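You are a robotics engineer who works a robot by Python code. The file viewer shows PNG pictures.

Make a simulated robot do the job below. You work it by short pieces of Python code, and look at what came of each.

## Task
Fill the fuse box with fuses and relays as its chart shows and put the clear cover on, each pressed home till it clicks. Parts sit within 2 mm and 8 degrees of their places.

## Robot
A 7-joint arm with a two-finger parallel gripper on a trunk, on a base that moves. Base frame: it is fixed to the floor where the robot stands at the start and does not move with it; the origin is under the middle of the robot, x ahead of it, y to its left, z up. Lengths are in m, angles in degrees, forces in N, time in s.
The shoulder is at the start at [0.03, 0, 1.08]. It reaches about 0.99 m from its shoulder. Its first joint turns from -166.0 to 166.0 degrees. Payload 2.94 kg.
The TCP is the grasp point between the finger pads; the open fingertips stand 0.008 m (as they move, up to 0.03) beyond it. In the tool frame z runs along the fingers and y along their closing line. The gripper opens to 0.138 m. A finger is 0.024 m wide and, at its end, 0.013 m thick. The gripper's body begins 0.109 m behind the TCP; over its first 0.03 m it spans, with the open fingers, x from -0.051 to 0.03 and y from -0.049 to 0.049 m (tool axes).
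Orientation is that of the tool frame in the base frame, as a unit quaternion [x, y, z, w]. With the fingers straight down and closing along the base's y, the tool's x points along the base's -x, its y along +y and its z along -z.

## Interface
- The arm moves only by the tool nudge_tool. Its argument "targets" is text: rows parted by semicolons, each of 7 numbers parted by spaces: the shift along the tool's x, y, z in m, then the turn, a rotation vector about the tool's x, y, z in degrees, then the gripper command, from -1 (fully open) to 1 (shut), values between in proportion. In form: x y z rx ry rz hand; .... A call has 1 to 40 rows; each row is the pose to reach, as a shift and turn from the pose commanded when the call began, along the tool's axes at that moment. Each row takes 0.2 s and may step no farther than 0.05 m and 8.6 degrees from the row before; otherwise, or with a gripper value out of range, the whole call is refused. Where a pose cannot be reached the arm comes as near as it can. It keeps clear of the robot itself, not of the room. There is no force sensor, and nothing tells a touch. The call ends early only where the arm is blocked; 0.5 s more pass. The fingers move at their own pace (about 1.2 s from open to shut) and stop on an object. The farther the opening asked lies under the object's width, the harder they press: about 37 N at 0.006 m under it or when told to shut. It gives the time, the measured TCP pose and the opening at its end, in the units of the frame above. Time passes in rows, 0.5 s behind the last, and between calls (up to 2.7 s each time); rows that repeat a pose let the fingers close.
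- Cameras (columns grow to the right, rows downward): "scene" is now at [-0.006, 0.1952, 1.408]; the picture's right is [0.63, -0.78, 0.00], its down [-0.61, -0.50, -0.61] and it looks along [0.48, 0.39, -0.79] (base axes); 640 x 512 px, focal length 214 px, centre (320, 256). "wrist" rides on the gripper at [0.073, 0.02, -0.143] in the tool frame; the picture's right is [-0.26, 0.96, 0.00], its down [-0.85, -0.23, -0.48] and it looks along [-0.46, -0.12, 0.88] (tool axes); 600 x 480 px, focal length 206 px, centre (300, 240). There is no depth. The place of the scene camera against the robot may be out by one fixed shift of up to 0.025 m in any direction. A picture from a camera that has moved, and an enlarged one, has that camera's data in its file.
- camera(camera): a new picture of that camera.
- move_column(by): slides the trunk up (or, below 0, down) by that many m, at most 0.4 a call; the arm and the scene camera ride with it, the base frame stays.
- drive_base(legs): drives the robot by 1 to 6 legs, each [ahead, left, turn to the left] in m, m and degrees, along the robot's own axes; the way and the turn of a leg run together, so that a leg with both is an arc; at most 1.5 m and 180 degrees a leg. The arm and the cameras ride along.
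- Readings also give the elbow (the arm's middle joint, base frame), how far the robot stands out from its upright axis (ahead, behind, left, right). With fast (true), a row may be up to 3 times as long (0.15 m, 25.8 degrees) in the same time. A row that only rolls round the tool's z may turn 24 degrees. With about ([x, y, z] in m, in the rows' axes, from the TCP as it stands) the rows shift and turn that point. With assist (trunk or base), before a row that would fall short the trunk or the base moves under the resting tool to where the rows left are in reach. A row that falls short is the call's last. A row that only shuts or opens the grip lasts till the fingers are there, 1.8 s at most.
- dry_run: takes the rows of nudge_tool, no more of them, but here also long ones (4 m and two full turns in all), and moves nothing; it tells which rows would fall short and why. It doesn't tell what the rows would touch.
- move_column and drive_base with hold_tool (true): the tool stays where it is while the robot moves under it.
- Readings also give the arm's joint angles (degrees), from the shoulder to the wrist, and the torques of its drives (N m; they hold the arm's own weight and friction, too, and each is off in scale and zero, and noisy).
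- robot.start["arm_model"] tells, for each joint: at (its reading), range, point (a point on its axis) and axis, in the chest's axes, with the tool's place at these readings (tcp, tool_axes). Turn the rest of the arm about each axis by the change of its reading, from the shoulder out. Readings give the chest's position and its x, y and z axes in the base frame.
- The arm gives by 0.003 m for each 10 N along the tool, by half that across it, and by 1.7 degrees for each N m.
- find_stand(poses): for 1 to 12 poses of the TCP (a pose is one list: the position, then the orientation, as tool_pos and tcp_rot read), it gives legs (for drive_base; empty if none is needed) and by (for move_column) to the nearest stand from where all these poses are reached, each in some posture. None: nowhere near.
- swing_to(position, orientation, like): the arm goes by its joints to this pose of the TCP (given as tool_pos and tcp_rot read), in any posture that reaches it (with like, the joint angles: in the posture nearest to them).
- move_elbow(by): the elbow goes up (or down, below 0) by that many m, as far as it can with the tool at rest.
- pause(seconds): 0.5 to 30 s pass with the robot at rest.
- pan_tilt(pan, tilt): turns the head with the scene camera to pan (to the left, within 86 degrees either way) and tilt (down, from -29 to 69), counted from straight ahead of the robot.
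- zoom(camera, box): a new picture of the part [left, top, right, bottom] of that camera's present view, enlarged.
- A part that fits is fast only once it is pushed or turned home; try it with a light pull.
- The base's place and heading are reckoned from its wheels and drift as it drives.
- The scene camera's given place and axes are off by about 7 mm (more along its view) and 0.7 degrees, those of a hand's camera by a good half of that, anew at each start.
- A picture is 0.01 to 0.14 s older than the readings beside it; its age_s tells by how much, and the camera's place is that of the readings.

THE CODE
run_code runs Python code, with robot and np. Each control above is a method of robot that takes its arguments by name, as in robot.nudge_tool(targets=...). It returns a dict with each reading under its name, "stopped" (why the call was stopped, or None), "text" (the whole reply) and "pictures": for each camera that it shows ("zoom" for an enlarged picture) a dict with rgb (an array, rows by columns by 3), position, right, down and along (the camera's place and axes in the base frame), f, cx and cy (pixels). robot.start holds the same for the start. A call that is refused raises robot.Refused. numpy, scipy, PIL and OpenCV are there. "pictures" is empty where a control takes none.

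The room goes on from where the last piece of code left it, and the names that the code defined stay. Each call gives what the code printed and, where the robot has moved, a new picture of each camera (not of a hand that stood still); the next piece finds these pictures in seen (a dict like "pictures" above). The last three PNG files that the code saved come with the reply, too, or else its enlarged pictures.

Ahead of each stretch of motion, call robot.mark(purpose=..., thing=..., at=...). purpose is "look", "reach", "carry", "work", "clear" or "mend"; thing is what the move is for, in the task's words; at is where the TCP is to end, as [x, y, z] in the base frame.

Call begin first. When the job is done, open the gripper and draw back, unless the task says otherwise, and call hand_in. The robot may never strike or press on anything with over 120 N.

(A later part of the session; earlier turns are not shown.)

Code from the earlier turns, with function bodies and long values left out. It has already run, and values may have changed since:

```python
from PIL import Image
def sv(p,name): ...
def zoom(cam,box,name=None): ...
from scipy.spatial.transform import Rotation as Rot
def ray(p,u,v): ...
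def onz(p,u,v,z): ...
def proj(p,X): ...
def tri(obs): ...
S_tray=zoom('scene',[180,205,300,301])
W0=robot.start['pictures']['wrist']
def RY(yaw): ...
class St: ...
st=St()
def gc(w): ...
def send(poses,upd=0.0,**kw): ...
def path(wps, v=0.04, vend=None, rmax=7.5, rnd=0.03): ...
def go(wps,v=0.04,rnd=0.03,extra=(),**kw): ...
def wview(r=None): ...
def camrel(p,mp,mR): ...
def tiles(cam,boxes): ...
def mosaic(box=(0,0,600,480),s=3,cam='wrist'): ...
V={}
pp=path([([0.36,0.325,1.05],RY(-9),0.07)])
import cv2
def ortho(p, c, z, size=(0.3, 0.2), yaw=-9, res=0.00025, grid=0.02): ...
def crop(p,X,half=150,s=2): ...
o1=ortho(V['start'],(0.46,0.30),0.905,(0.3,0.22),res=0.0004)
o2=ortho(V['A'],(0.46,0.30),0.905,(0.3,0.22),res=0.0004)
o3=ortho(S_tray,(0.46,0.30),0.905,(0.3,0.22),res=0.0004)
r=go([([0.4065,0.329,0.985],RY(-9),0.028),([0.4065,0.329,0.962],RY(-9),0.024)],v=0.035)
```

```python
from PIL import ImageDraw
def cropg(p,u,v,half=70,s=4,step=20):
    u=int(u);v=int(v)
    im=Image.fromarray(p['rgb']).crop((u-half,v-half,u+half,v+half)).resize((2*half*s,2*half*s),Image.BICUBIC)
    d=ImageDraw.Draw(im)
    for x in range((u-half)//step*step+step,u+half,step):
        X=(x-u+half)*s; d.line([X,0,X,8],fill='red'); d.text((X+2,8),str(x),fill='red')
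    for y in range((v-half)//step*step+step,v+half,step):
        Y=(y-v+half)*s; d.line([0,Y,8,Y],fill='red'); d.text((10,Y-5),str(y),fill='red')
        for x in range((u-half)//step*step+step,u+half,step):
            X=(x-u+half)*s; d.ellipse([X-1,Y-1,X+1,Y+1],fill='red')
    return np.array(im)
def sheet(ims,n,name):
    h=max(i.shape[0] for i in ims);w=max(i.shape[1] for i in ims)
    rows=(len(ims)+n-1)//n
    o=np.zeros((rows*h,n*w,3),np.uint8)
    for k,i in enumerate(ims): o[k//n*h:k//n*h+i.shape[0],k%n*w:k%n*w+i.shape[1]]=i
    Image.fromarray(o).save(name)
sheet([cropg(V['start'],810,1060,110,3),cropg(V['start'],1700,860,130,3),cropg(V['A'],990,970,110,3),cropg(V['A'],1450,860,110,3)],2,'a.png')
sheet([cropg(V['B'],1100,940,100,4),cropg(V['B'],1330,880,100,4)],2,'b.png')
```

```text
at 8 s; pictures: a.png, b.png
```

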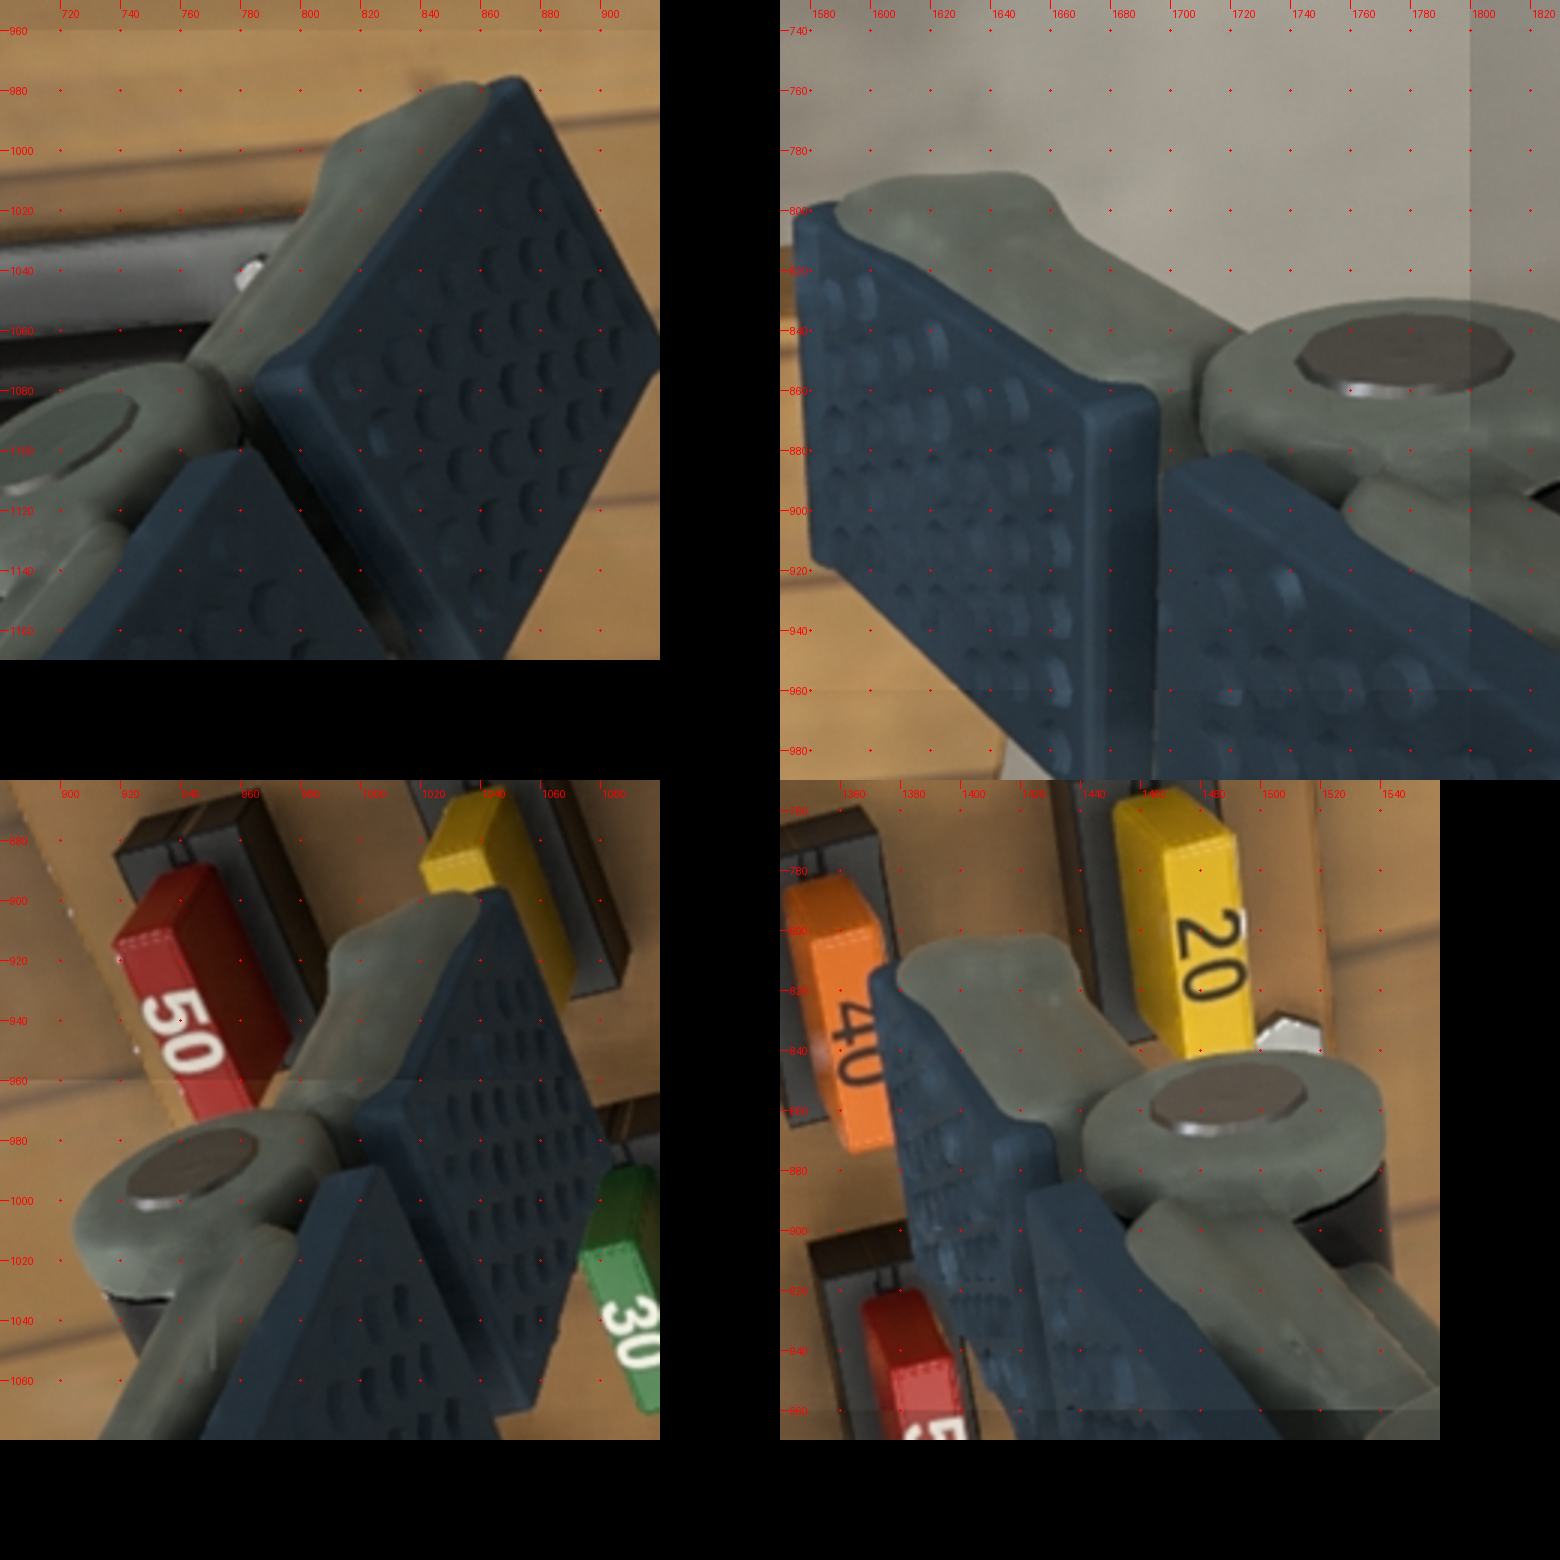

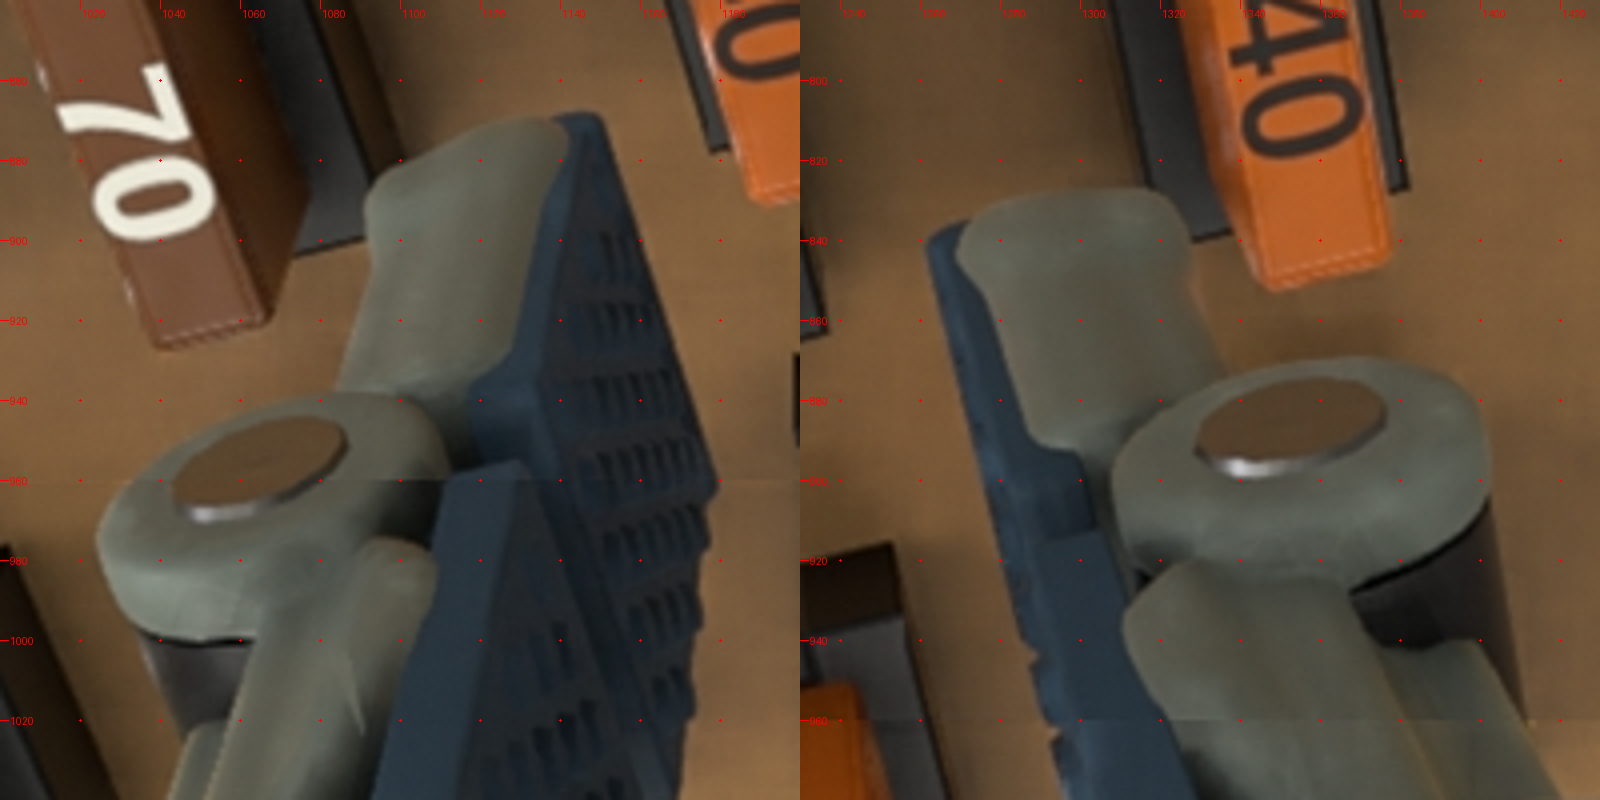

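```python
from scipy.optimize import least_squares
Rc0=np.array([[-0.2623,0.965,0.0],[-0.8482,-0.2305,-0.4769],[-0.4602,-0.1251,0.879]]); Rc0=Rot.from_matrix(Rc0).as_matrix()
tc0=np.array([0.0724,0.0205,-0.1433])
F4=822.9
def pt(X,Rc=Rc0,tc=tc0):
    d=(np.asarray(X)-tc)@Rc.T
    return np.stack([1200+F4*d[...,0]/d[...,2],960+F4*d[...,1]/d[...,2]],-1)
obsF={0.138:dict(cap=[(719,1096),(1778,846.5)],n=[(875,976),(1575,800)],f=[(921,1069),(1580,917)]),
0.070:dict(cap=[(944,988),(1489.5,854.5)],n=[(1047,897),(1370,813)],f=[(1084,984),None]),
0.0243:dict(cap=[(1065,955),(1353,885)],n=[(1149,869),(1261,839)],f=[(1179,962),None])}
def res(x,show=False):
    x0,y0,d,xc,dz,hw,e=x[:7]; zs=x[7:10]; Rc=Rc0@Rot.from_rotvec(x[10:13]).as_matrix()
    out=[]
    for z,(w,o) in zip(zs,obsF.items()):
        for k,s in enumerate((-1,1)):
            out+=list(pt([x0+xc,y0+s*(w/2+d),z-dz],Rc)-o['cap'][k])
            out+=list((pt([x0+hw,y0+s*(w/2+e),z],Rc)-o['n'][k])*0.5)
            if o['f'][k]: out+=list((pt([x0-hw,y0+s*(w/2+e),z],Rc)-o['f'][k])*0.5)
    out+=list(x[10:13]/0.007)
    return np.array(out)
s=least_squares(res,[0,0,0.01,0.012,0.03,0.012,0,0.008,0.025,0.03,0,0,0],x_scale=0.001)
print(s.x[:10]*1000,np.degrees(s.x[10:])); print(res(s.x).round(1))
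print(np.sqrt(np.diag(np.linalg.inv(s.jac.T@s.jac)))*1000)
```

```text
[-1.4985  6.1071 13.9052 13.2033 36.0275 11.8607  0.3368  1.5093 21.4179 22.6058] [ 0.3903 -0.0198  0.192 ]
[ 0.1  0.  -0.6  0.   0.8 -0.1 -0.1 -0.1  0.2  0.8  0.7 -0.7 -0.1 -0.2  0.7 -0.8 -0.1  1.1 -0.1  0.1 -0.2  0.4 -0.4  0.4  0.1 -0.6 -0.  -0.5 -0.2
 -0.1  0.5  0.   1.  -0.   0.5]
[0.9778 0.6127 0.2156 0.4865 0.8118 0.1629 0.2727 0.9434 1.1418 1.2147 3.1905 6.243  1.8745]
at 8 s; pictures: none, as the robot has not moved
```

```python
def axes(yaw):
    ex=np.array([np.cos(np.radians(yaw)),np.sin(np.radians(yaw)),0]); return ex,np.array([-ex[1],ex[0],0])
ex,ey=axes(-9.2)
TR=[[20,40,40,70,20,50],[70,50,40,30,30,70],[60,30,30,60,20,None]] # rows near->far, left->right
T0=np.array([0.4065,0.3279,0.905])
def trayp(i,j): return T0+ex*0.0604*i-ey*0.0424*(j-2)
for k in ('start','A','B'):
    ims=[]
    for i in range(3):
        for j in range(6):
            ims.append(ortho(V[k],trayp(i,j),0.905,(0.024,0.044),yaw=-9.2,res=0.0003))
    V[k]['_s']=np.hstack(ims)
Image.fromarray(np.vstack([V[k]['_s'] for k in ('start','A','B')])).save('a.png')
Image.fromarray(ortho(V['B'],trayp(0,2),0.905,(0.1,0.06),yaw=-9.2,res=0.0001)).save('b.png')
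```

```text
at 8 s; pictures: a.png, b.png
```

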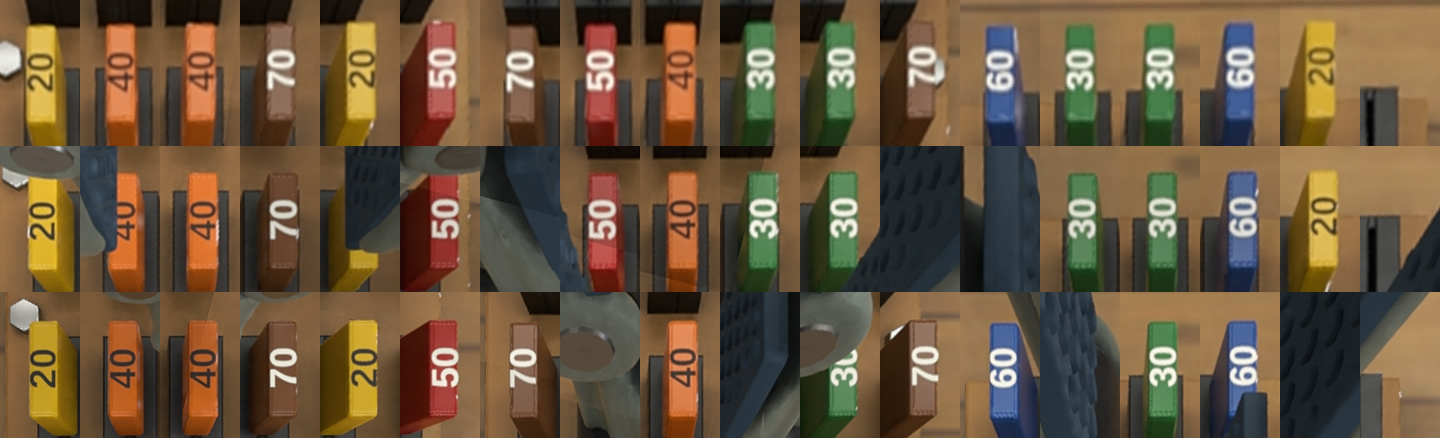

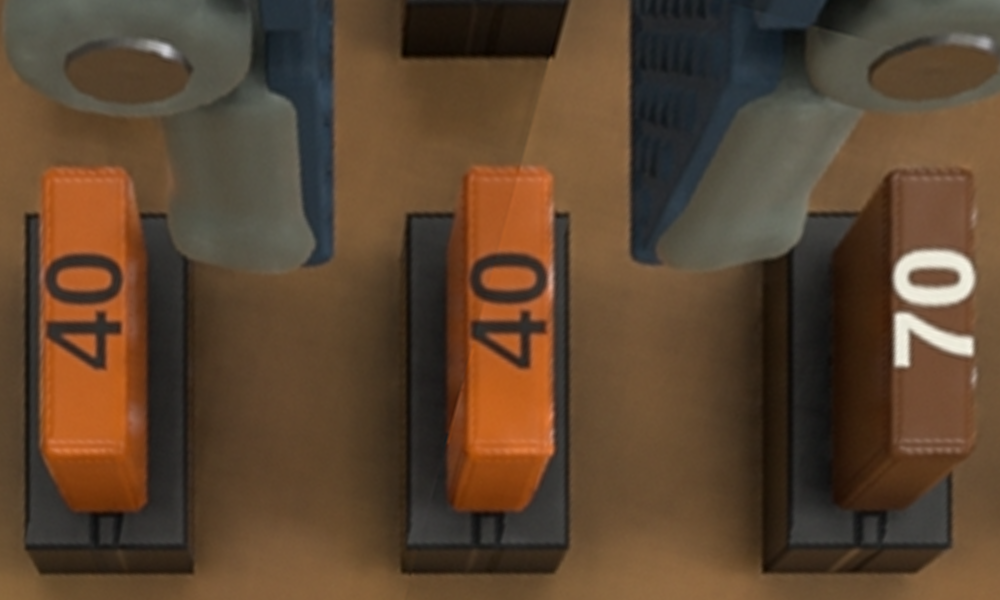

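```python
def gray(im): return cv2.cvtColor(im,cv2.COLOR_RGB2GRAY).astype(np.float32)
def subpix(m):
    _,mx,_,(x,y)=cv2.minMaxLoc(m); fx,fy=float(x),float(y)
    if 0<x<m.shape[1]-1: fx+=0.5*(m[y,x-1]-m[y,x+1])/(m[y,x-1]-2*m[y,x]+m[y,x+1])
    if 0<y<m.shape[0]-1: fy+=0.5*(m[y-1,x]-m[y+1,x])/(m[y-1,x]-2*m[y,x]+m[y+1,x])
    return fx,fy,mx
RES=0.000125
TPL={}
for val,(k,i,j) in {20:('B',0,0),40:('B',0,2),70:('B',0,3),50:('B',0,5),60:('B',2,0),30:('B',2,2)}.items():
    c=trayp(i,j)-ey*0.001-ex*0.001
    o=ortho(V[k],c,0.905,(0.008,0.018),yaw=-9.2,res=RES); g=gray(o)
    m=(g<(np.median(g)+g.min())/2) if val in(20,40) else (g>(np.median(g)+g.max())/2)
    ys,xs=np.where(m); cx=(xs.min()+xs.max()+1)/2; cy=(ys.min()+ys.max()+1)/2
    c=c+ex*(o.shape[0]/2-cy)*RES+ey*(o.shape[1]/2-cx)*RES
    TPL[val]=ortho(V[k],c,0.905,(0.008,0.018),yaw=-9.2,res=RES)
    print(val,xs.min(),xs.max(),ys.min(),ys.max())
def findlabel(p,c,val,yaw=-9.2,sr=0.005):
    o=ortho(p,c,c[2],(0.008+2*sr,0.018+2*sr),yaw=yaw,res=RES)
    m=cv2.matchTemplate(gray(o),gray(TPL[val]),cv2.TM_CCOEFF_NORMED); x,y,sc=subpix(m)
    a,b=axes(yaw)
    X=np.array(c)+a*((m.shape[0]-1)/2-y)*RES+b*((m.shape[1]-1)/2-x)*RES
    return proj(p,X),sc,X
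OB={}
for k in ('start','A','B'):
    OB[k]=[]
    for i in range(3):
        for j in range(6):
            if TR[i][j]:
                uv,sc,X=findlabel(V[k],trayp(i,j),TR[i][j])
                if sc>0.85: OB[k].append((i,j,uv))
    print(k,[(i,j) for i,j,_ in OB[k]])
def toolpose(p):
    # mean of the tool reading and the pose implied by the picture's data
    Rw=np.array([p['right'],p['down'],p['along']]).T
    R2=Rot.from_matrix(Rw@Rc0); R=Rot.concatenate([R2,p['mR']]).mean()
    return (p['position']-R.apply(tc0)+p['mp'])/2,R
def pw(X,P,R,Rc,tc): return pt(R.inv().apply(np.asarray(X)-P),Rc,tc)
keys=['start','A','B']
def res2(x):
    tc=tc0+x[0:3]; Rc=Rc0@Rot.from_rotvec(x[3:6]).as_matrix(); o=x[6:9]; a,b=axes(x[9]); px,py=x[10:12]
    d,xc,dz,hw,e=x[12:17]; zs=x[17:20]
    out=[]
    for z,(w,ob) in zip(zs,obsF.items()):
        for k,s in enumerate((-1,1)):
            out+=list((pt([xc,s*(w/2+d),z-dz],Rc,tc)-ob['cap'][k])*1.5)
            out+=list((pt([hw,s*(w/2+e),z],Rc,tc)-ob['n'][k])*0.7)
            if ob['f'][k]: out+=list((pt([-hw,s*(w/2+e),z],Rc,tc)-ob['f'][k])*0.7)
    out+=[(zs[0]-0.0075)/0.0005]
    for n,k in enumerate(keys):
        P,R=toolpose(V[k]); e6=x[20+6*n:26+6*n]
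        P=P+e6[:3]; R=Rot.from_rotvec(e6[3:])*R
        out+=list(e6[:3]/0.0006)+list(e6[3:]/0.0012)
        for i,j,uv in OB[k]: out+=list((pw(o+a*px*i-b*py*j,P,R,Rc,tc)-uv)/0.4)
    out+=list(x[3:6]/0.007)+list(x[:3]/0.005)
    return np.array(out)
x0=np.zeros(38); x0[6:9]=trayp(0,0); x0[9]=-9.2; x0[10:12]=0.06,0.042; x0[12:20]=0.014,0.013,0.036,0.012,0,0.008,0.027,0.029
s2=least_squares(res2,x0,x_scale=np.r_[np.ones(9)*.001,0.1,np.ones(28)*.001])
x=s2.x; sd=np.sqrt(np.diag(np.linalg.inv(s2.jac.T@s2.jac)))
print('dt',x[:3]*1000,sd[:3]*1000,'dr',np.degrees(x[3:6]),np.degrees(sd[3:6]));print('tray',x[6:12],sd[6:12]);print('fing',x[12:20]*1000);print(x[20:].reshape(3,6)*1000);print(np.sqrt(np.mean(s2.fun**2)))
```

```text
20 0 60 28 117
40 0 60 27 117
70 0 63 24 116
50 4 63 23 141
60 1 62 25 116
30 0 62 21 114
start [(0, 0), (0, 1), (0, 2), (0, 3), (0, 4), (0, 5), (1, 0), (1, 1), (1, 2), (1, 3), (1, 4), (1, 5), (2, 0), (2, 1), (2, 2), (2, 3), (2, 4)]
A [(0, 0), (0, 2), (0, 3), (0, 5), (1, 1), (1, 2), (1, 3), (1, 4), (2, 1), (2, 2), (2, 3), (2, 4)]
B [(0, 0), (0, 1), (0, 2), (0, 3), (0, 4), (0, 5), (1, 0), (1, 2), (1, 5), (2, 0), (2, 2), (2, 3)]
dt [ 1.7515 -6.023   6.0392] [0.3597 0.1964 0.7467] dr [0.3626 0.0743 0.1776] [0.0561 0.0902 0.0501]
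tray [ 0.416   0.407   0.9017 -9.0961  0.0603  0.0421] [0.0008 0.0004 0.0013 0.0639 0.0002 0.0002]
fing [13.8892 13.2863 36.0529 11.8673  0.3425  7.4451 27.3057 28.4908]
[[-0.2216 -0.263   0.0646 -0.1921 -0.2114 -1.2666]
 [ 0.1135  0.2379 -0.3963  0.6481  0.3239  0.0074]
 [ 0.1082  0.0251  0.3317 -0.7789 -0.263   1.0655]]
1.518267155671124
at 8 s; pictures: none, as the robot has not moved
```

```python
for val,(k,i,j) in {20:('B',0,0),40:('B',0,2),70:('B',0,3),50:('B',0,5),60:('B',2,0),30:('B',2,2)}.items():
    c=trayp(i,j)-ey*0.0008-ex*0.001
    for it in range(2):
        o=ortho(V[k],c,0.905,(0.0085,0.015),yaw=-9.2,res=RES); g=gray(o)
        m=(g<(np.median(g)+g.min())/2) if val in(20,40) else (g>(np.median(g)+g.max())/2)
        n,lab,stt,_=cv2.connectedComponentsWithStats(m.astype(np.uint8)); big=1+np.argsort(-stt[1:,4])[:2]
        ys,xs=np.where(np.isin(lab,big)); cx=(xs.min()+xs.max()+1)/2; cy=(ys.min()+ys.max()+1)/2
        c=c+ex*(o.shape[0]/2-cy)*RES+ey*(o.shape[1]/2-cx)*RES
    TPL[val]=ortho(V[k],c,0.905,(0.008,0.018),yaw=-9.2,res=RES)
    print(val,xs.min(),xs.max(),ys.min(),ys.max())
for k in keys:
    OB[k]=[]
    for i in range(3):
        for j in range(6):
            if TR[i][j]:
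                uv,sc,X=findlabel(V[k],trayp(i,j),TR[i][j])
                if sc>0.85: OB[k].append((i,j,uv))
s2=least_squares(res2,x0,x_scale=np.r_[np.ones(9)*.001,0.1,np.ones(28)*.001])
x=s2.x; sd=np.sqrt(np.diag(np.linalg.inv(s2.jac.T@s2.jac)))
print('dt',x[:3]*1000,sd[:3]*1000,'dr',np.degrees(x[3:6]),np.degrees(sd[3:6]));print('tray',x[6:12],sd[6:12]);print('fing',x[12:20]*1000);print(x[20:].reshape(3,6)*1000);print(np.sqrt(np.mean(s2.fun**2)))
TC=tc0+x[:3]; RC=Rc0@Rot.from_rotvec(x[3:6]).as_matrix()
def setcam(p,P,R):
    q=dict(p); q['position']=P+R.apply(TC); M=R.apply(RC); q['right'],q['down'],q['along']=M; q['P']=P; q['R']=R; return q
C={}
for n,k in enumerate(keys):
    P,R=toolpose(V[k]); e6=x[20+6*n:26+6*n]; C[k]=setcam(V[k],P+e6[:3],Rot.from_rotvec(e6[3:])*R); print(k,C[k]['P'],V[k]['cp'])
TO=x[6:9].copy(); TY=x[9]; TPX,TPY=x[10:12]
def trayp(i,j):
    a,b=axes(TY); return TO+a*TPX*i-b*TPY*j
sheet([cropg(C['B'],760,930,90,5),cropg(C['B'],330,1070,90,5)],2,'a.png')
sheet([ortho(C[k],(0.43,-0.04),0.89,(0.3,0.2),yaw=-9.1,res=0.0004) for k in keys],2,'b.png')
```

```text
20 3 63 15 104
40 4 64 15 105
70 2 65 14 106
50 4 67 14 105
60 3 64 14 105
30 3 65 13 105
dt [ 1.6435 -6.0143  5.9704] [0.3598 0.1966 0.7469] dr [0.3613 0.0299 0.1764] [0.0562 0.0903 0.0501]
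tray [ 0.416   0.4069  0.9016 -9.0107  0.0602  0.0421] [0.0008 0.0004 0.0013 0.0639 0.0002 0.0002]
fing [13.9013 13.2565 36.0618 11.8659  0.3492  7.446  27.3329 28.5275]
[[-0.1782 -0.3091  0.1371 -0.2347 -0.2284 -0.8721]
 [ 0.0149  0.3396 -0.4479  0.2939  0.0333 -0.0658]
 [ 0.1633 -0.0306  0.3108 -0.3496  0.0787  0.7388]]
0.4641166787698796
start [0.2201 0.3732 1.1015] [0.2201 0.3726 1.1008]
A [0.36   0.324  1.0503] [0.36  0.325 1.05 ]
B [0.4078 0.3287 0.9633] [0.4065 0.329  0.962 ]
at 8 s; pictures: a.png, b.png
```

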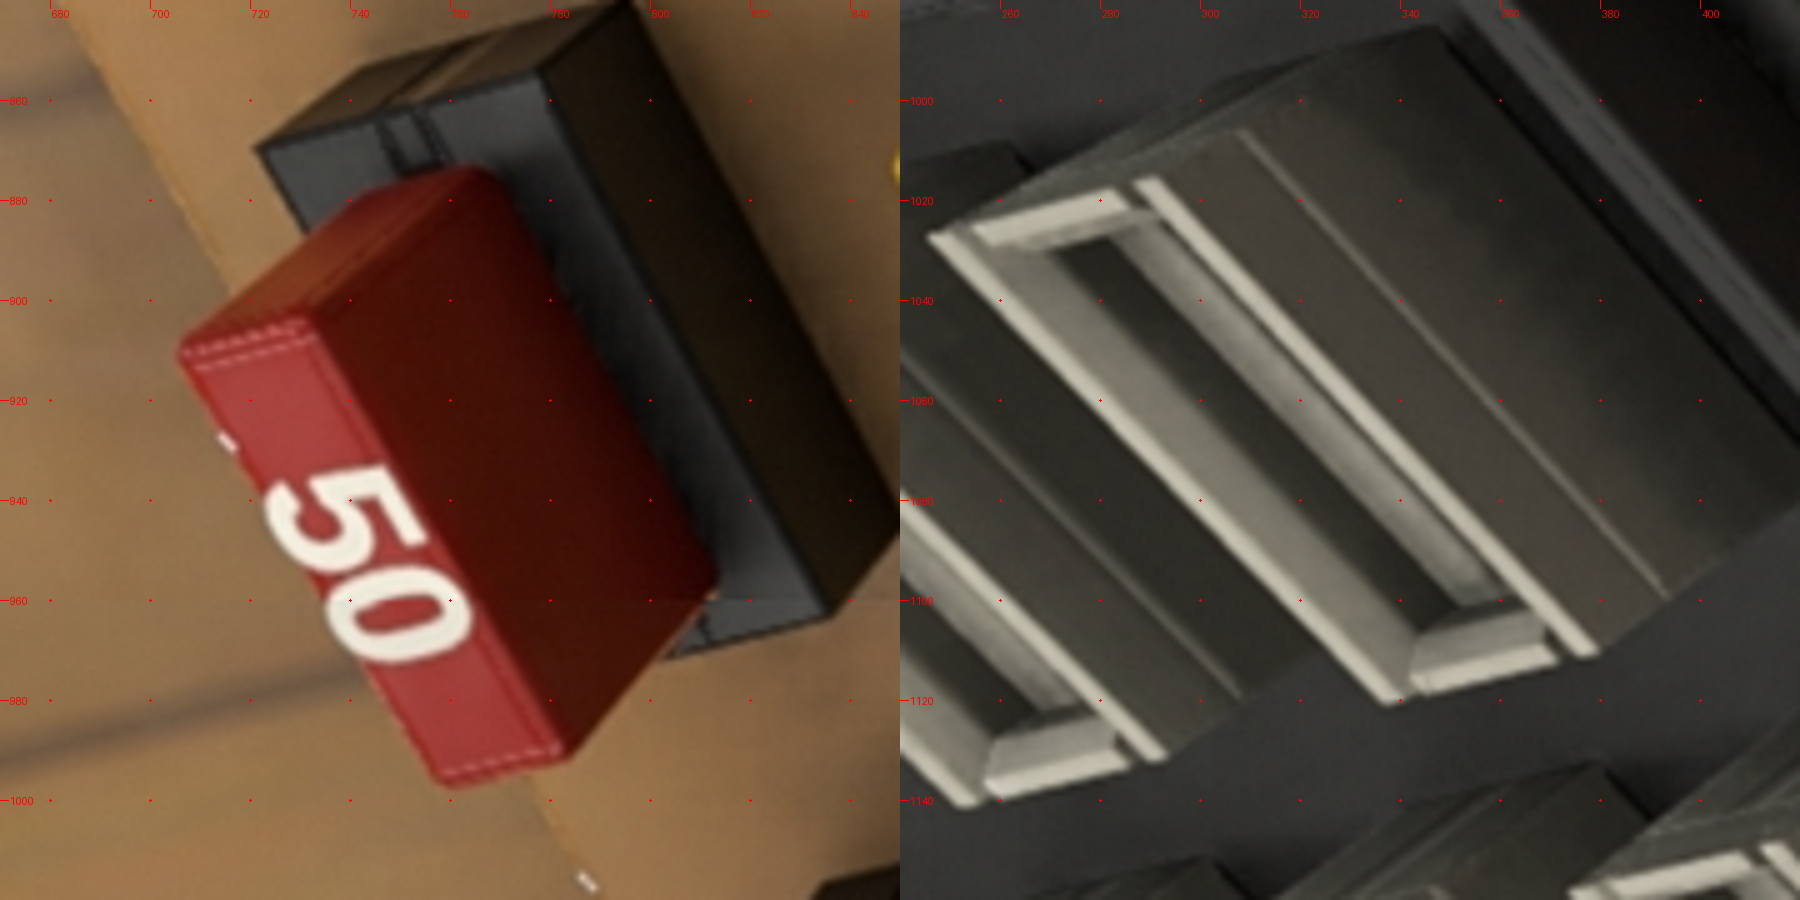

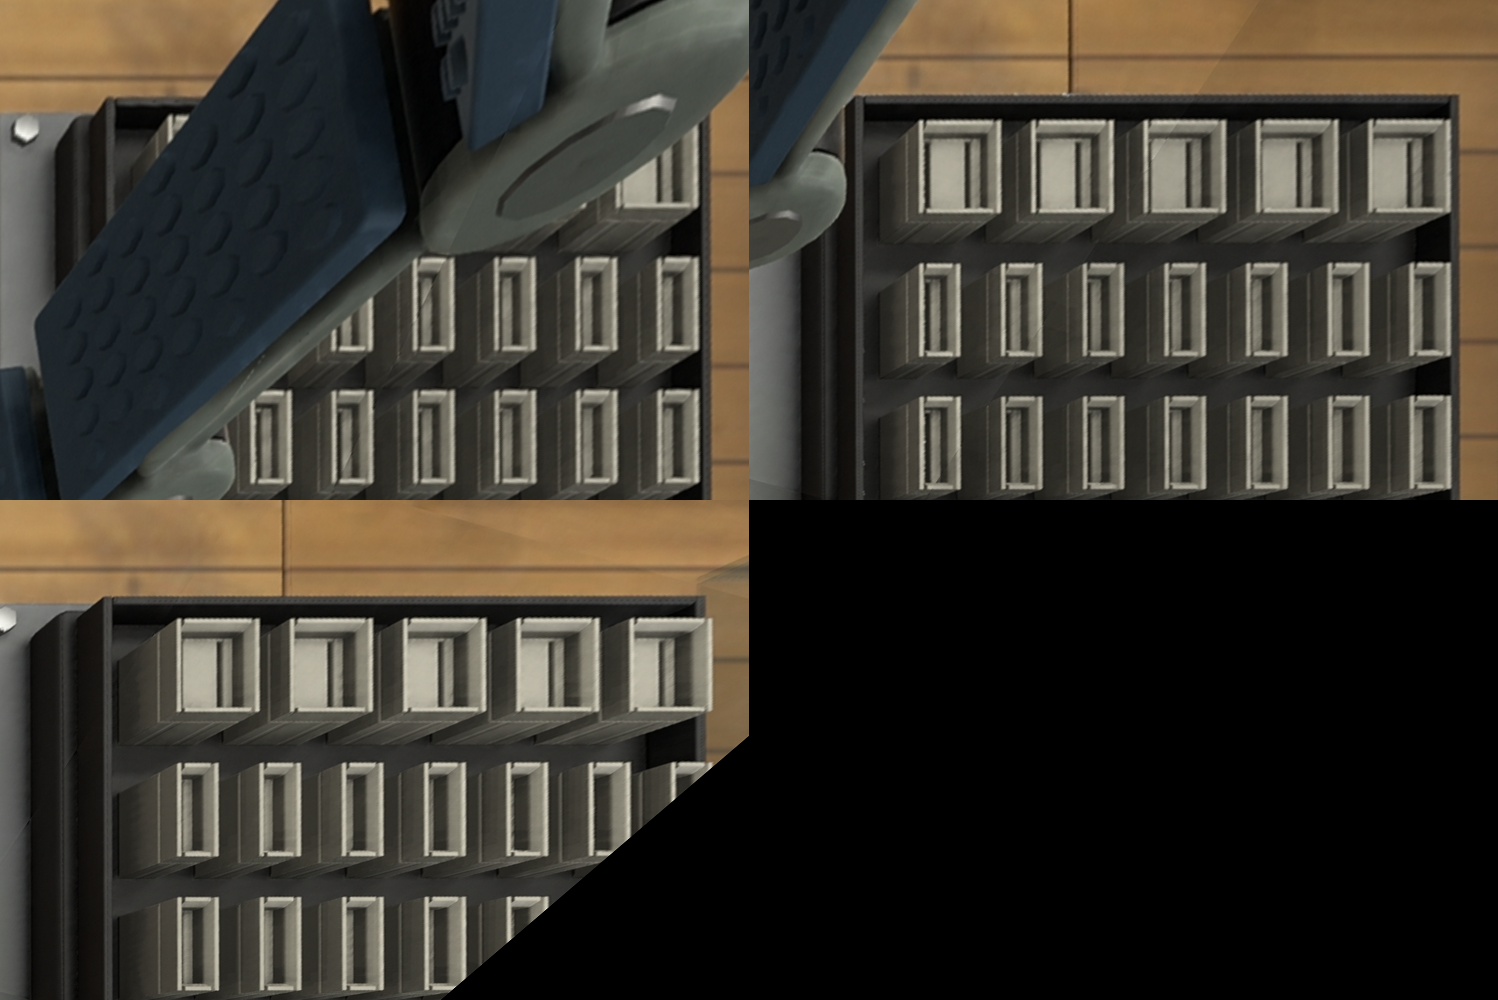

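```python
def vdrop(p,uv1,uv2,z1):
    X=onz(p,*uv1,z1); o,d=ray(p,*uv2)
    t=((X-o)[:2]@d[:2])/(d[:2]@d[:2]); Y=o+t*d; return X,Y,(z1-Y[2])*1000
print('fuse',vdrop(C['B'],(782,992),(814,957),0.9016))
print('holder',vdrop(C['B'],(778,855),(796,840),0.880))
print('socket funnel',vdrop(C['B'],(380,1110),(394,1099),0.893),vdrop(C['B'],(292,1015),(348,985),0.893))
for z in (0.888,0.890,0.892,0.894,0.896):
    g=[gray(ortho(C[k],(0.43,0.0),z,(0.12,0.11),yaw=-9.0,res=0.00025)) for k in ('A','B')]
    g=[np.clip(a-150,0,60) for a in g]
    m=cv2.matchTemplate(g[0],g[1][40:-40,40:-40],cv2.TM_CCOEFF_NORMED); x_,y_,sc=subpix(m); print(z,(x_-40)*.25,(y_-40)*.25,sc)
print(trayp(0,2))
```

```text
fuse (array([0.3973, 0.2009, 0.9016]), array([0.3977, 0.2011, 0.8804]), np.float64(21.21139866412158))
holder (array([0.3665, 0.2115, 0.88  ]), array([0.3665, 0.2115, 0.8679]), np.float64(12.120185657887749))
socket funnel (array([0.3835, 0.0516, 0.893 ]), array([0.3833, 0.0516, 0.8876]), np.float64(5.3698362020248025)) (array([0.3474, 0.0576, 0.893 ]), array([0.3476, 0.0576, 0.875 ]), np.float64(18.031912666133685))
0.888 -4.001676 0.4302864 0.7775127291679382
0.89 -2.988605 0.29239368 0.8087738752365112
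0.892 -1.9927082 0.17675877 0.8134856224060059
0.894 -0.96297455 0.05277729 0.8121457695960999
0.896 0.06775665 -0.06275749 0.7958106398582458
[0.4028 0.3238 0.9016]
at 8 s; pictures: none, as the robot has not moved
```

```python
RT=RY(-9.0)
def pnp(p,pts,uvs,P0=None,R0=None,sp=0.003,sr=0.003,su=0.5):
    if P0 is None: P0,R0=toolpose(p)
    pts=np.array(pts);uvs=np.array(uvs)
    f=lambda e:np.r_[((pw(pts,P0+e[:3],Rot.from_rotvec(e[3:])*R0,RC,TC)-uvs)/su).ravel(),e[:3]/sp,e[3:]/sr]
    s=least_squares(f,np.zeros(6),x_scale=0.001,loss='soft_l1')
    return setcam(p,P0+s.x[:3],Rot.from_rotvec(s.x[3:])*R0),float(np.sqrt(np.mean(s.fun[:-6]**2))*su)
gone=set()
def loc_tray(p):
    q=setcam(p,*toolpose(p)); pts=[];uvs=[]
    for i in range(3):
        for j in range(6):
            if TR[i][j] and (i,j) not in gone:
                uv,sc,X=findlabel(q,trayp(i,j),TR[i][j],yaw=TY,sr=0.004)
                if sc>0.85: pts.append(trayp(i,j));uvs.append(uv)
    q,e=pnp(p,pts,uvs)
    print('tray loc n',len(pts),'rms',round(e,2),'P',q['P'],'P-cmd',((q['P']-p['cp'])*1000).round(2),'P-read',((q['P']-toolpose(p)[0])*1000).round(2),'rot-cmd',(q['R']*p['cR'].inv()).as_rotvec(degrees=True).round(2))
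    return q
ZG=0.9186
tgt=np.r_[trayp(0,2)[:2],ZG]; off=np.array([0.001,-0.0003,0.001])
robot.mark(purpose="reach", thing="40 A fuse", at=tgt.tolist())
r=go([(tgt-off+[0,0,0.02],RT,0.024),(tgt-off,RT,0.024)],v=0.02)
V['G1']=mosaic(s=4); C['G1']=loc_tray(V['G1']); print((C['G1']['P']-tgt)*1000)
zb=zoom('wrist',[250,180,350,260],'b.png')
```

```text
t 8.5 pos [0.4032 0.323  0.9178] err mm [ 1.389  -1.0932  0.2   ] rot err [-0.11  0.01  0.17] w 0.0245 stop None
tray loc n 11 rms 0.22 P [0.4025 0.3241 0.9175] P-cmd [ 0.72  0.03 -0.12] P-read [-0.27  0.61 -0.46] rot-cmd [-0.04  0.02  0.16]
[-0.2822  0.3283 -1.1151]
at 8 s; pictures: scene, wrist, b.png
```

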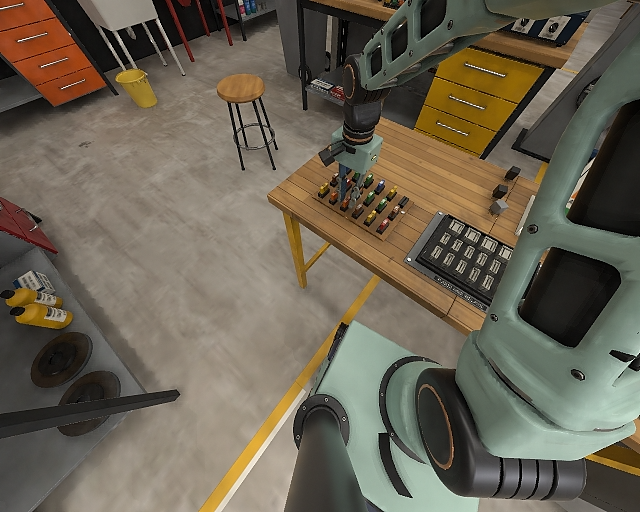

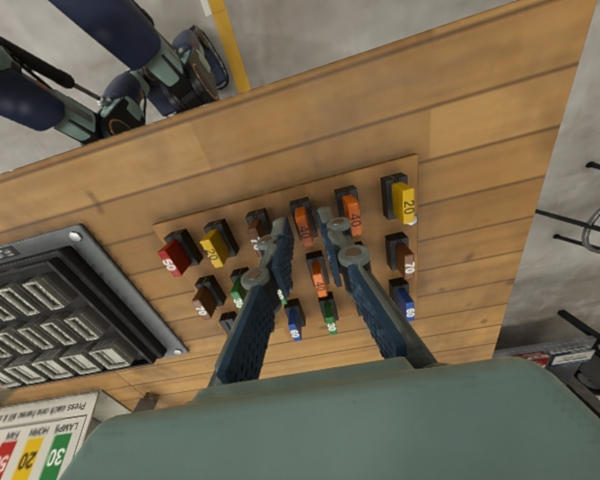

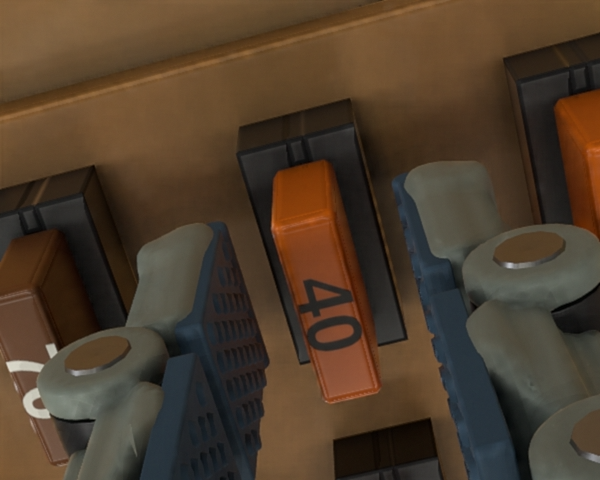

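```python
sheet([ortho(C[k],(0.415,-0.05),0.8957,(0.28,0.19),yaw=-9.0,res=0.0002) for k in ('A',)],1,'a.png')
```

```text
at 8 s; pictures: a.png
```

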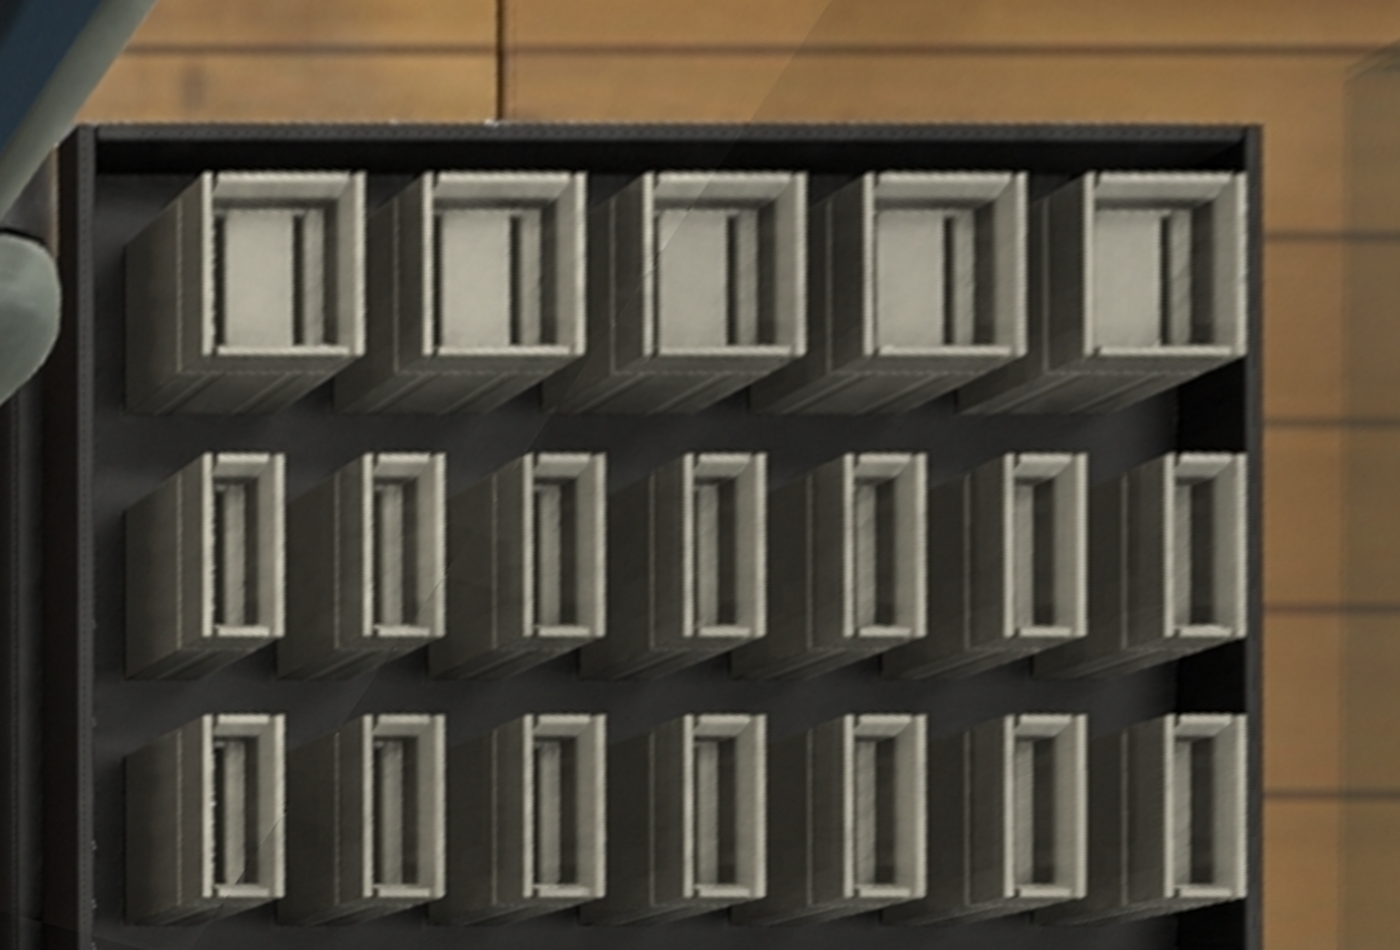

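```python
from scipy.ndimage import map_coordinates, gaussian_filter1d
a,b=axes(-9.0)
BX=dict(o=np.array([0.415,-0.05,0.8957])-0.014*a-0.005*b,yaw=-9.0,pf=0.032,pr=0.044,r0=-0.052,r2=0.056,fl=0.0182,fw=0.0082,rl=0.0183,rw=0.0162,zr=0.0)
def sock(row,j,B=None):
    B=B or BX; a,b=axes(B['yaw'])
    if row==2: return B['o']+a*B['r2']-b*B['pr']*(j-2)+[0,0,B['zr']]
    return B['o']+a*(B['r0'] if row==0 else 0)-b*B['pf']*(j-3)
def sockedge(row,j,e,t,B=None):
    B=B or BX; a,b=axes(B['yaw']); c=sock(row,j,B); L,Wd=(B['rl'],B['rw']) if row==2 else (B['fl'],B['fw'])
    n,tt,h,l=[(a,b,L,Wd),(-a,b,L,Wd),(b,a,Wd,L),(-b,a,Wd,L)][e]
    return c+n*h+tt*l*t,n,tt,l
def edge_obs(q,sr=0.0025,skip=(),minstep=45):
    g=q.get('_g')
    if g is None: g=q['_g']=gray(q['rgb'])
    out=[]; ss=np.arange(-sr-0.001,sr+0.001,0.00005)
    for row in range(3):
        for j in range(5 if row==2 else 7):
            if (row,j) in skip: continue
            for e in range(4):
                for t in ((-0.5,0.5) if (e>1 or row==2) else (0,)):
                    c,n,tt,l=sockedge(row,j,e,t)
                    X=c+ss[:,None,None]*n+np.linspace(-0.3,0.3,9)[None,:,None]*l*tt
                    m=proj(q,X)-0.5
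                    if m.min()<2 or m[...,0].max()>g.shape[1]-3 or m[...,1].max()>g.shape[0]-3: continue
                    S=map_coordinates(g,[m[...,1],m[...,0]],order=1); pr=S.mean(1)
                    d=-gaussian_filter1d(pr,3,order=1); d[:20]=0; d[-20:]=0
                    i=int(np.argmax(d))
                    if i<=20 or i>=len(ss)-21: continue
                    hi=pr[i-16:i].max(); lo=pr[i:i+18].min()
                    if hi-lo<minstep or hi<130 or lo>110 or S[i-10].std()>18: continue
                    mid=(hi+lo)/2; k=i-16+int(np.argmax(pr[i-16:i]))
                    while pr[k+1]>mid: k+=1
                    s_=ss[k]+(pr[k]-mid)/(pr[k]-pr[k+1])*0.00005
                    out.append((row,j,e,t,proj(q,c+s_*n)))
    return out
def edge_res(obs,q,B=None):
    B=B or BX; r=[]
    for row,j,e,t,uv in obs:
        c,n,_,_=sockedge(row,j,e,t,B); r.append((onz(q,uv[0],uv[1],c[2])-c)@n)
    return np.array(r)
EO={k:edge_obs(C[k]) for k in ('A','B','G1')}
print({k:len(v) for k,v in EO.items()})
names=['yaw','pf','pr','r0','r2','fl','fw','rl','rw','zr']
def fitbox(ks,free=names,pose_sig=(0.0002,0.0005)):
    def mk(x):
        B=dict(BX); B['o']=x[:3]
        for n,v in zip(free,x[3:]): B[n]=v
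        return B
    nb=3+len(free)
    def f(x):
        B=mk(x); out=[]
        for n,k in enumerate(ks):
            e=x[nb+6*n:nb+6*n+6]; q=setcam(C[k],C[k]['P']+e[:3],Rot.from_rotvec(e[3:])*C[k]['R'])
            out+=[edge_res(EO[k],q,B)/0.00015,e[:3]/pose_sig[0],e[3:]/pose_sig[1]]
        return np.concatenate(out)
    x0=np.r_[BX['o'],[BX[n] for n in free],np.zeros(6*len(ks))]
    s=least_squares(f,x0,x_scale=np.r_[[.001]*3,[0.1 if n=='yaw' else .001 for n in free],[.001]*(6*len(ks))],loss='soft_l1')
    print('med',np.median(np.abs(s.fun))*0.15,'mm',(s.x[nb:].reshape(-1,6)*1000).round(2))
    return mk(s.x)
BX=fitbox(['A','B','G1']); print(BX)
```

```text
{'A': 121, 'B': 96, 'G1': 68}
med 0.02443233301847073 mm [[ 0.04 -0.05 -0.   -0.05 -0.01  0.03]
 [ 0.01  0.02  0.03 -0.35 -0.1   0.05]
 [-0.05  0.03 -0.03 -0.55 -0.5  -0.09]]
{'o': array([ 0.4003, -0.0521,  0.8962]), 'yaw': np.float64(-9.005240839208012), 'pf': np.float64(0.032012561696549376), 'pr': np.float64(0.044011014837184226), 'r0': np.float64(-0.05209914288845088), 'r2': np.float64(0.056159736421819366), 'fl': np.float64(0.018149659356201952), 'fw': np.float64(0.008087177332265442), 'rl': np.float64(0.018136993537773462), 'rw': np.float64(0.016135167037744796), 'zr': np.float64(-2.1221590641471894e-05)}
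at 8 s; pictures: none, as the robot has not moved
```

```python
robot.mark(purpose="carry", thing="40 A fuse", at=np.r_[sock(1,0)[:2],0.953].tolist())
p0=st.p.copy()
hov=np.r_[sock(1,0)[:2],0.953]-np.array([0.0007,0,0])
st_g=st.g; st.g=0.0
pp=path([(p0+[0,0,0.025],RT,0.0,0.02),(p0+[0,0,0.065],RT,0.0,0.04),(hov+[0,0,0.03],RT,0.0,0.045),(hov,RT,0.0,0.025)],rnd=0.025)
print(len(pp)); print(np.array([q[0] for q in pp]))
r=send([(p0,RT,0.0)]+pp)
gone.add((0,2))
V['H1']=mosaic(s=4)
zb=zoom('wrist',[250,160,350,240],'b.png')
sb=zoom('scene',[400,190,506,275],'c.png')
```

```text
11
[[0.4018 0.3241 0.9326]
 [0.4018 0.3241 0.9549]
 [0.4024 0.3117 0.9802]
 [0.4043 0.27   0.9827]
 [0.4063 0.226  0.9827]
 [0.4083 0.1809 0.9828]
 [0.4103 0.1369 0.9829]
 [0.4123 0.0928 0.9829]
 [0.4141 0.0532 0.9816]
 [0.4146 0.0427 0.966 ]
 [0.4146 0.0427 0.953 ]]
t 11.8 pos [0.4141 0.0423 0.9547] err mm [-0.5105 -0.4419  1.7   ] rot err [-0.11  0.01  0.17] w 0.0091 stop None
at 12 s; pictures: scene, wrist, b.png, c.png
```

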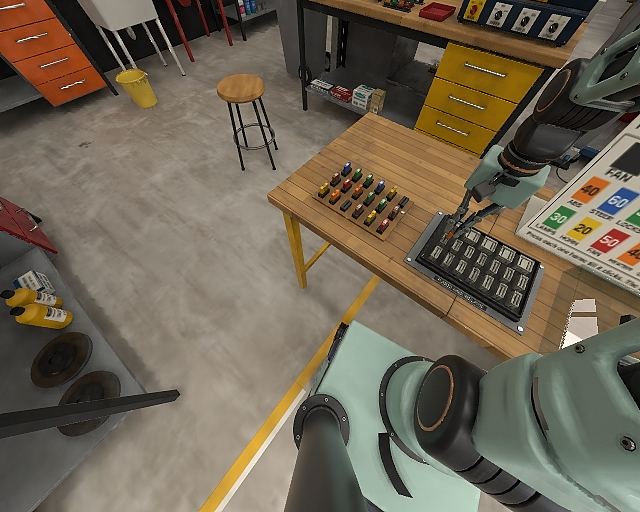

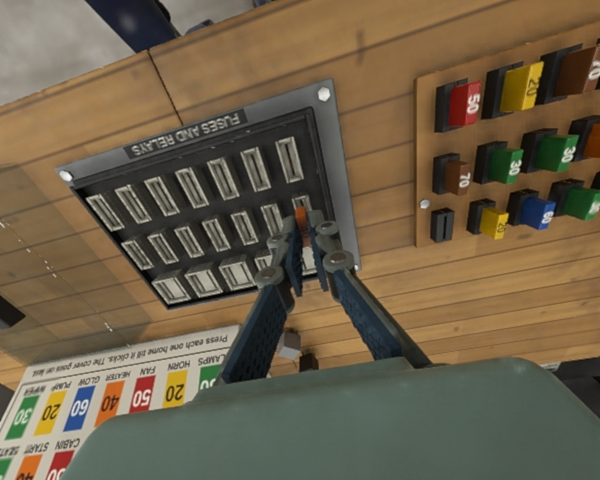

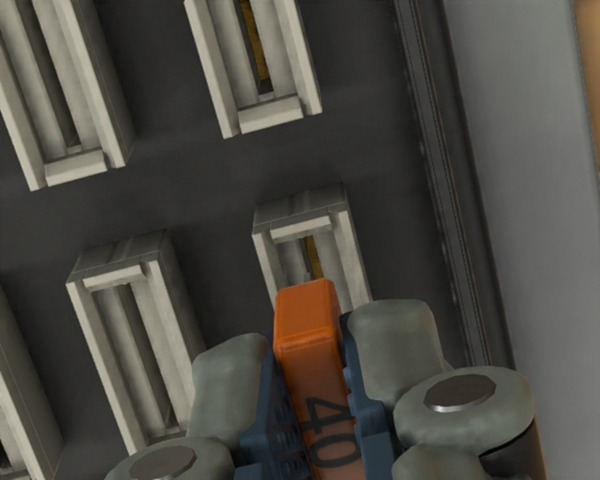

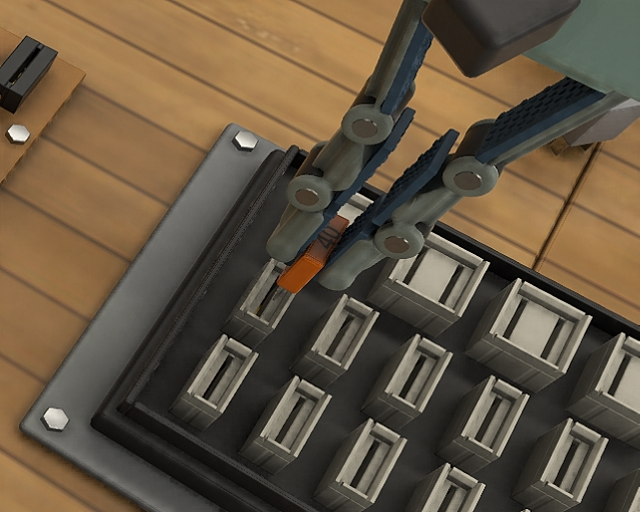

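```python
filled=set()
def loc_box(p,skip=None,verbose=True):
    P0,R0=toolpose(p); q=setcam(p,P0,R0); skip=filled if skip is None else skip
    for sr in (0.003,0.001):
        obs=edge_obs(q,sr=sr,skip=skip)
        f=lambda e:np.r_[edge_res(obs,setcam(p,P0+e[:3],Rot.from_rotvec(e[3:])*R0))/0.0001,e[:3]/0.003,e[3:]/0.003]
        s=least_squares(f,np.zeros(6),x_scale=0.001,loss='cauchy')
        g=q['_g']; q=setcam(p,P0+s.x[:3],Rot.from_rotvec(s.x[3:])*R0); q['_g']=g
    q['n']=len(obs); q['med']=np.median(np.abs(s.fun[:-6]))*0.1
    if verbose: print('box loc n',len(obs),'med',round(q['med'],3),'P',q['P'],'P-cmd',((q['P']-p['cp'])*1000).round(2),'P-read',((q['P']-P0)*1000).round(2),'rot-cmd',(q['R']*p['cR'].inv()).as_rotvec(degrees=True).round(2))
    return q
C['H1']=q=loc_box(V['H1'])
def drawbox(q,img,c,R,half,col,s=1,o=(0,0)):
    cs=np.array([[i,j,k] for i in(-1,1) for j in(-1,1) for k in(-1,1)])*half
    uv=(proj(q,c+R.apply(cs))-o)*s-0.5
    for i in range(8):
        for j in range(i):
            if bin(i^j).count('1')==1: cv2.line(img,tuple((uv[i]*16).astype(int)),tuple((uv[j]*16).astype(int)),col,1,cv2.LINE_AA,4)
# fuse top in the tool frame as it was picked
ft=C['G1']['R'].inv().apply(trayp(0,2)-C['G1']['P']); print('top in tool',ft*1000)
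top=q['P']+q['R'].apply(ft); uv,sc,X=findlabel(q,top,40,yaw=-9,sr=0.003); print(sc,(X-top)*1000,'to socket',(X-sock(1,0))*1000)
im,o=crop(q,top,90,5); im=im.copy()
drawbox(q,im,q['P']+q['R'].apply([0,0,ft[2]+0.0108]),q['R'],np.array([0.0146,0.0045,0.0108]),(0,255,255),5,o)
Image.fromarray(im).save('a.png')
```

```text
box loc n 103 med 0.077 P [0.4145 0.0428 0.954 ] P-cmd [-0.1   0.03  1.05] P-read [ 0.79  0.28 -0.26] rot-cmd [-0.08 -0.05  0.18]
top in tool [-0.334  -0.2688 15.9042]
0.48329970240592957 [-0.354  0.477  0.   ] to socket [-0.851   0.1639 41.938 ]
at 12 s; pictures: a.png
```

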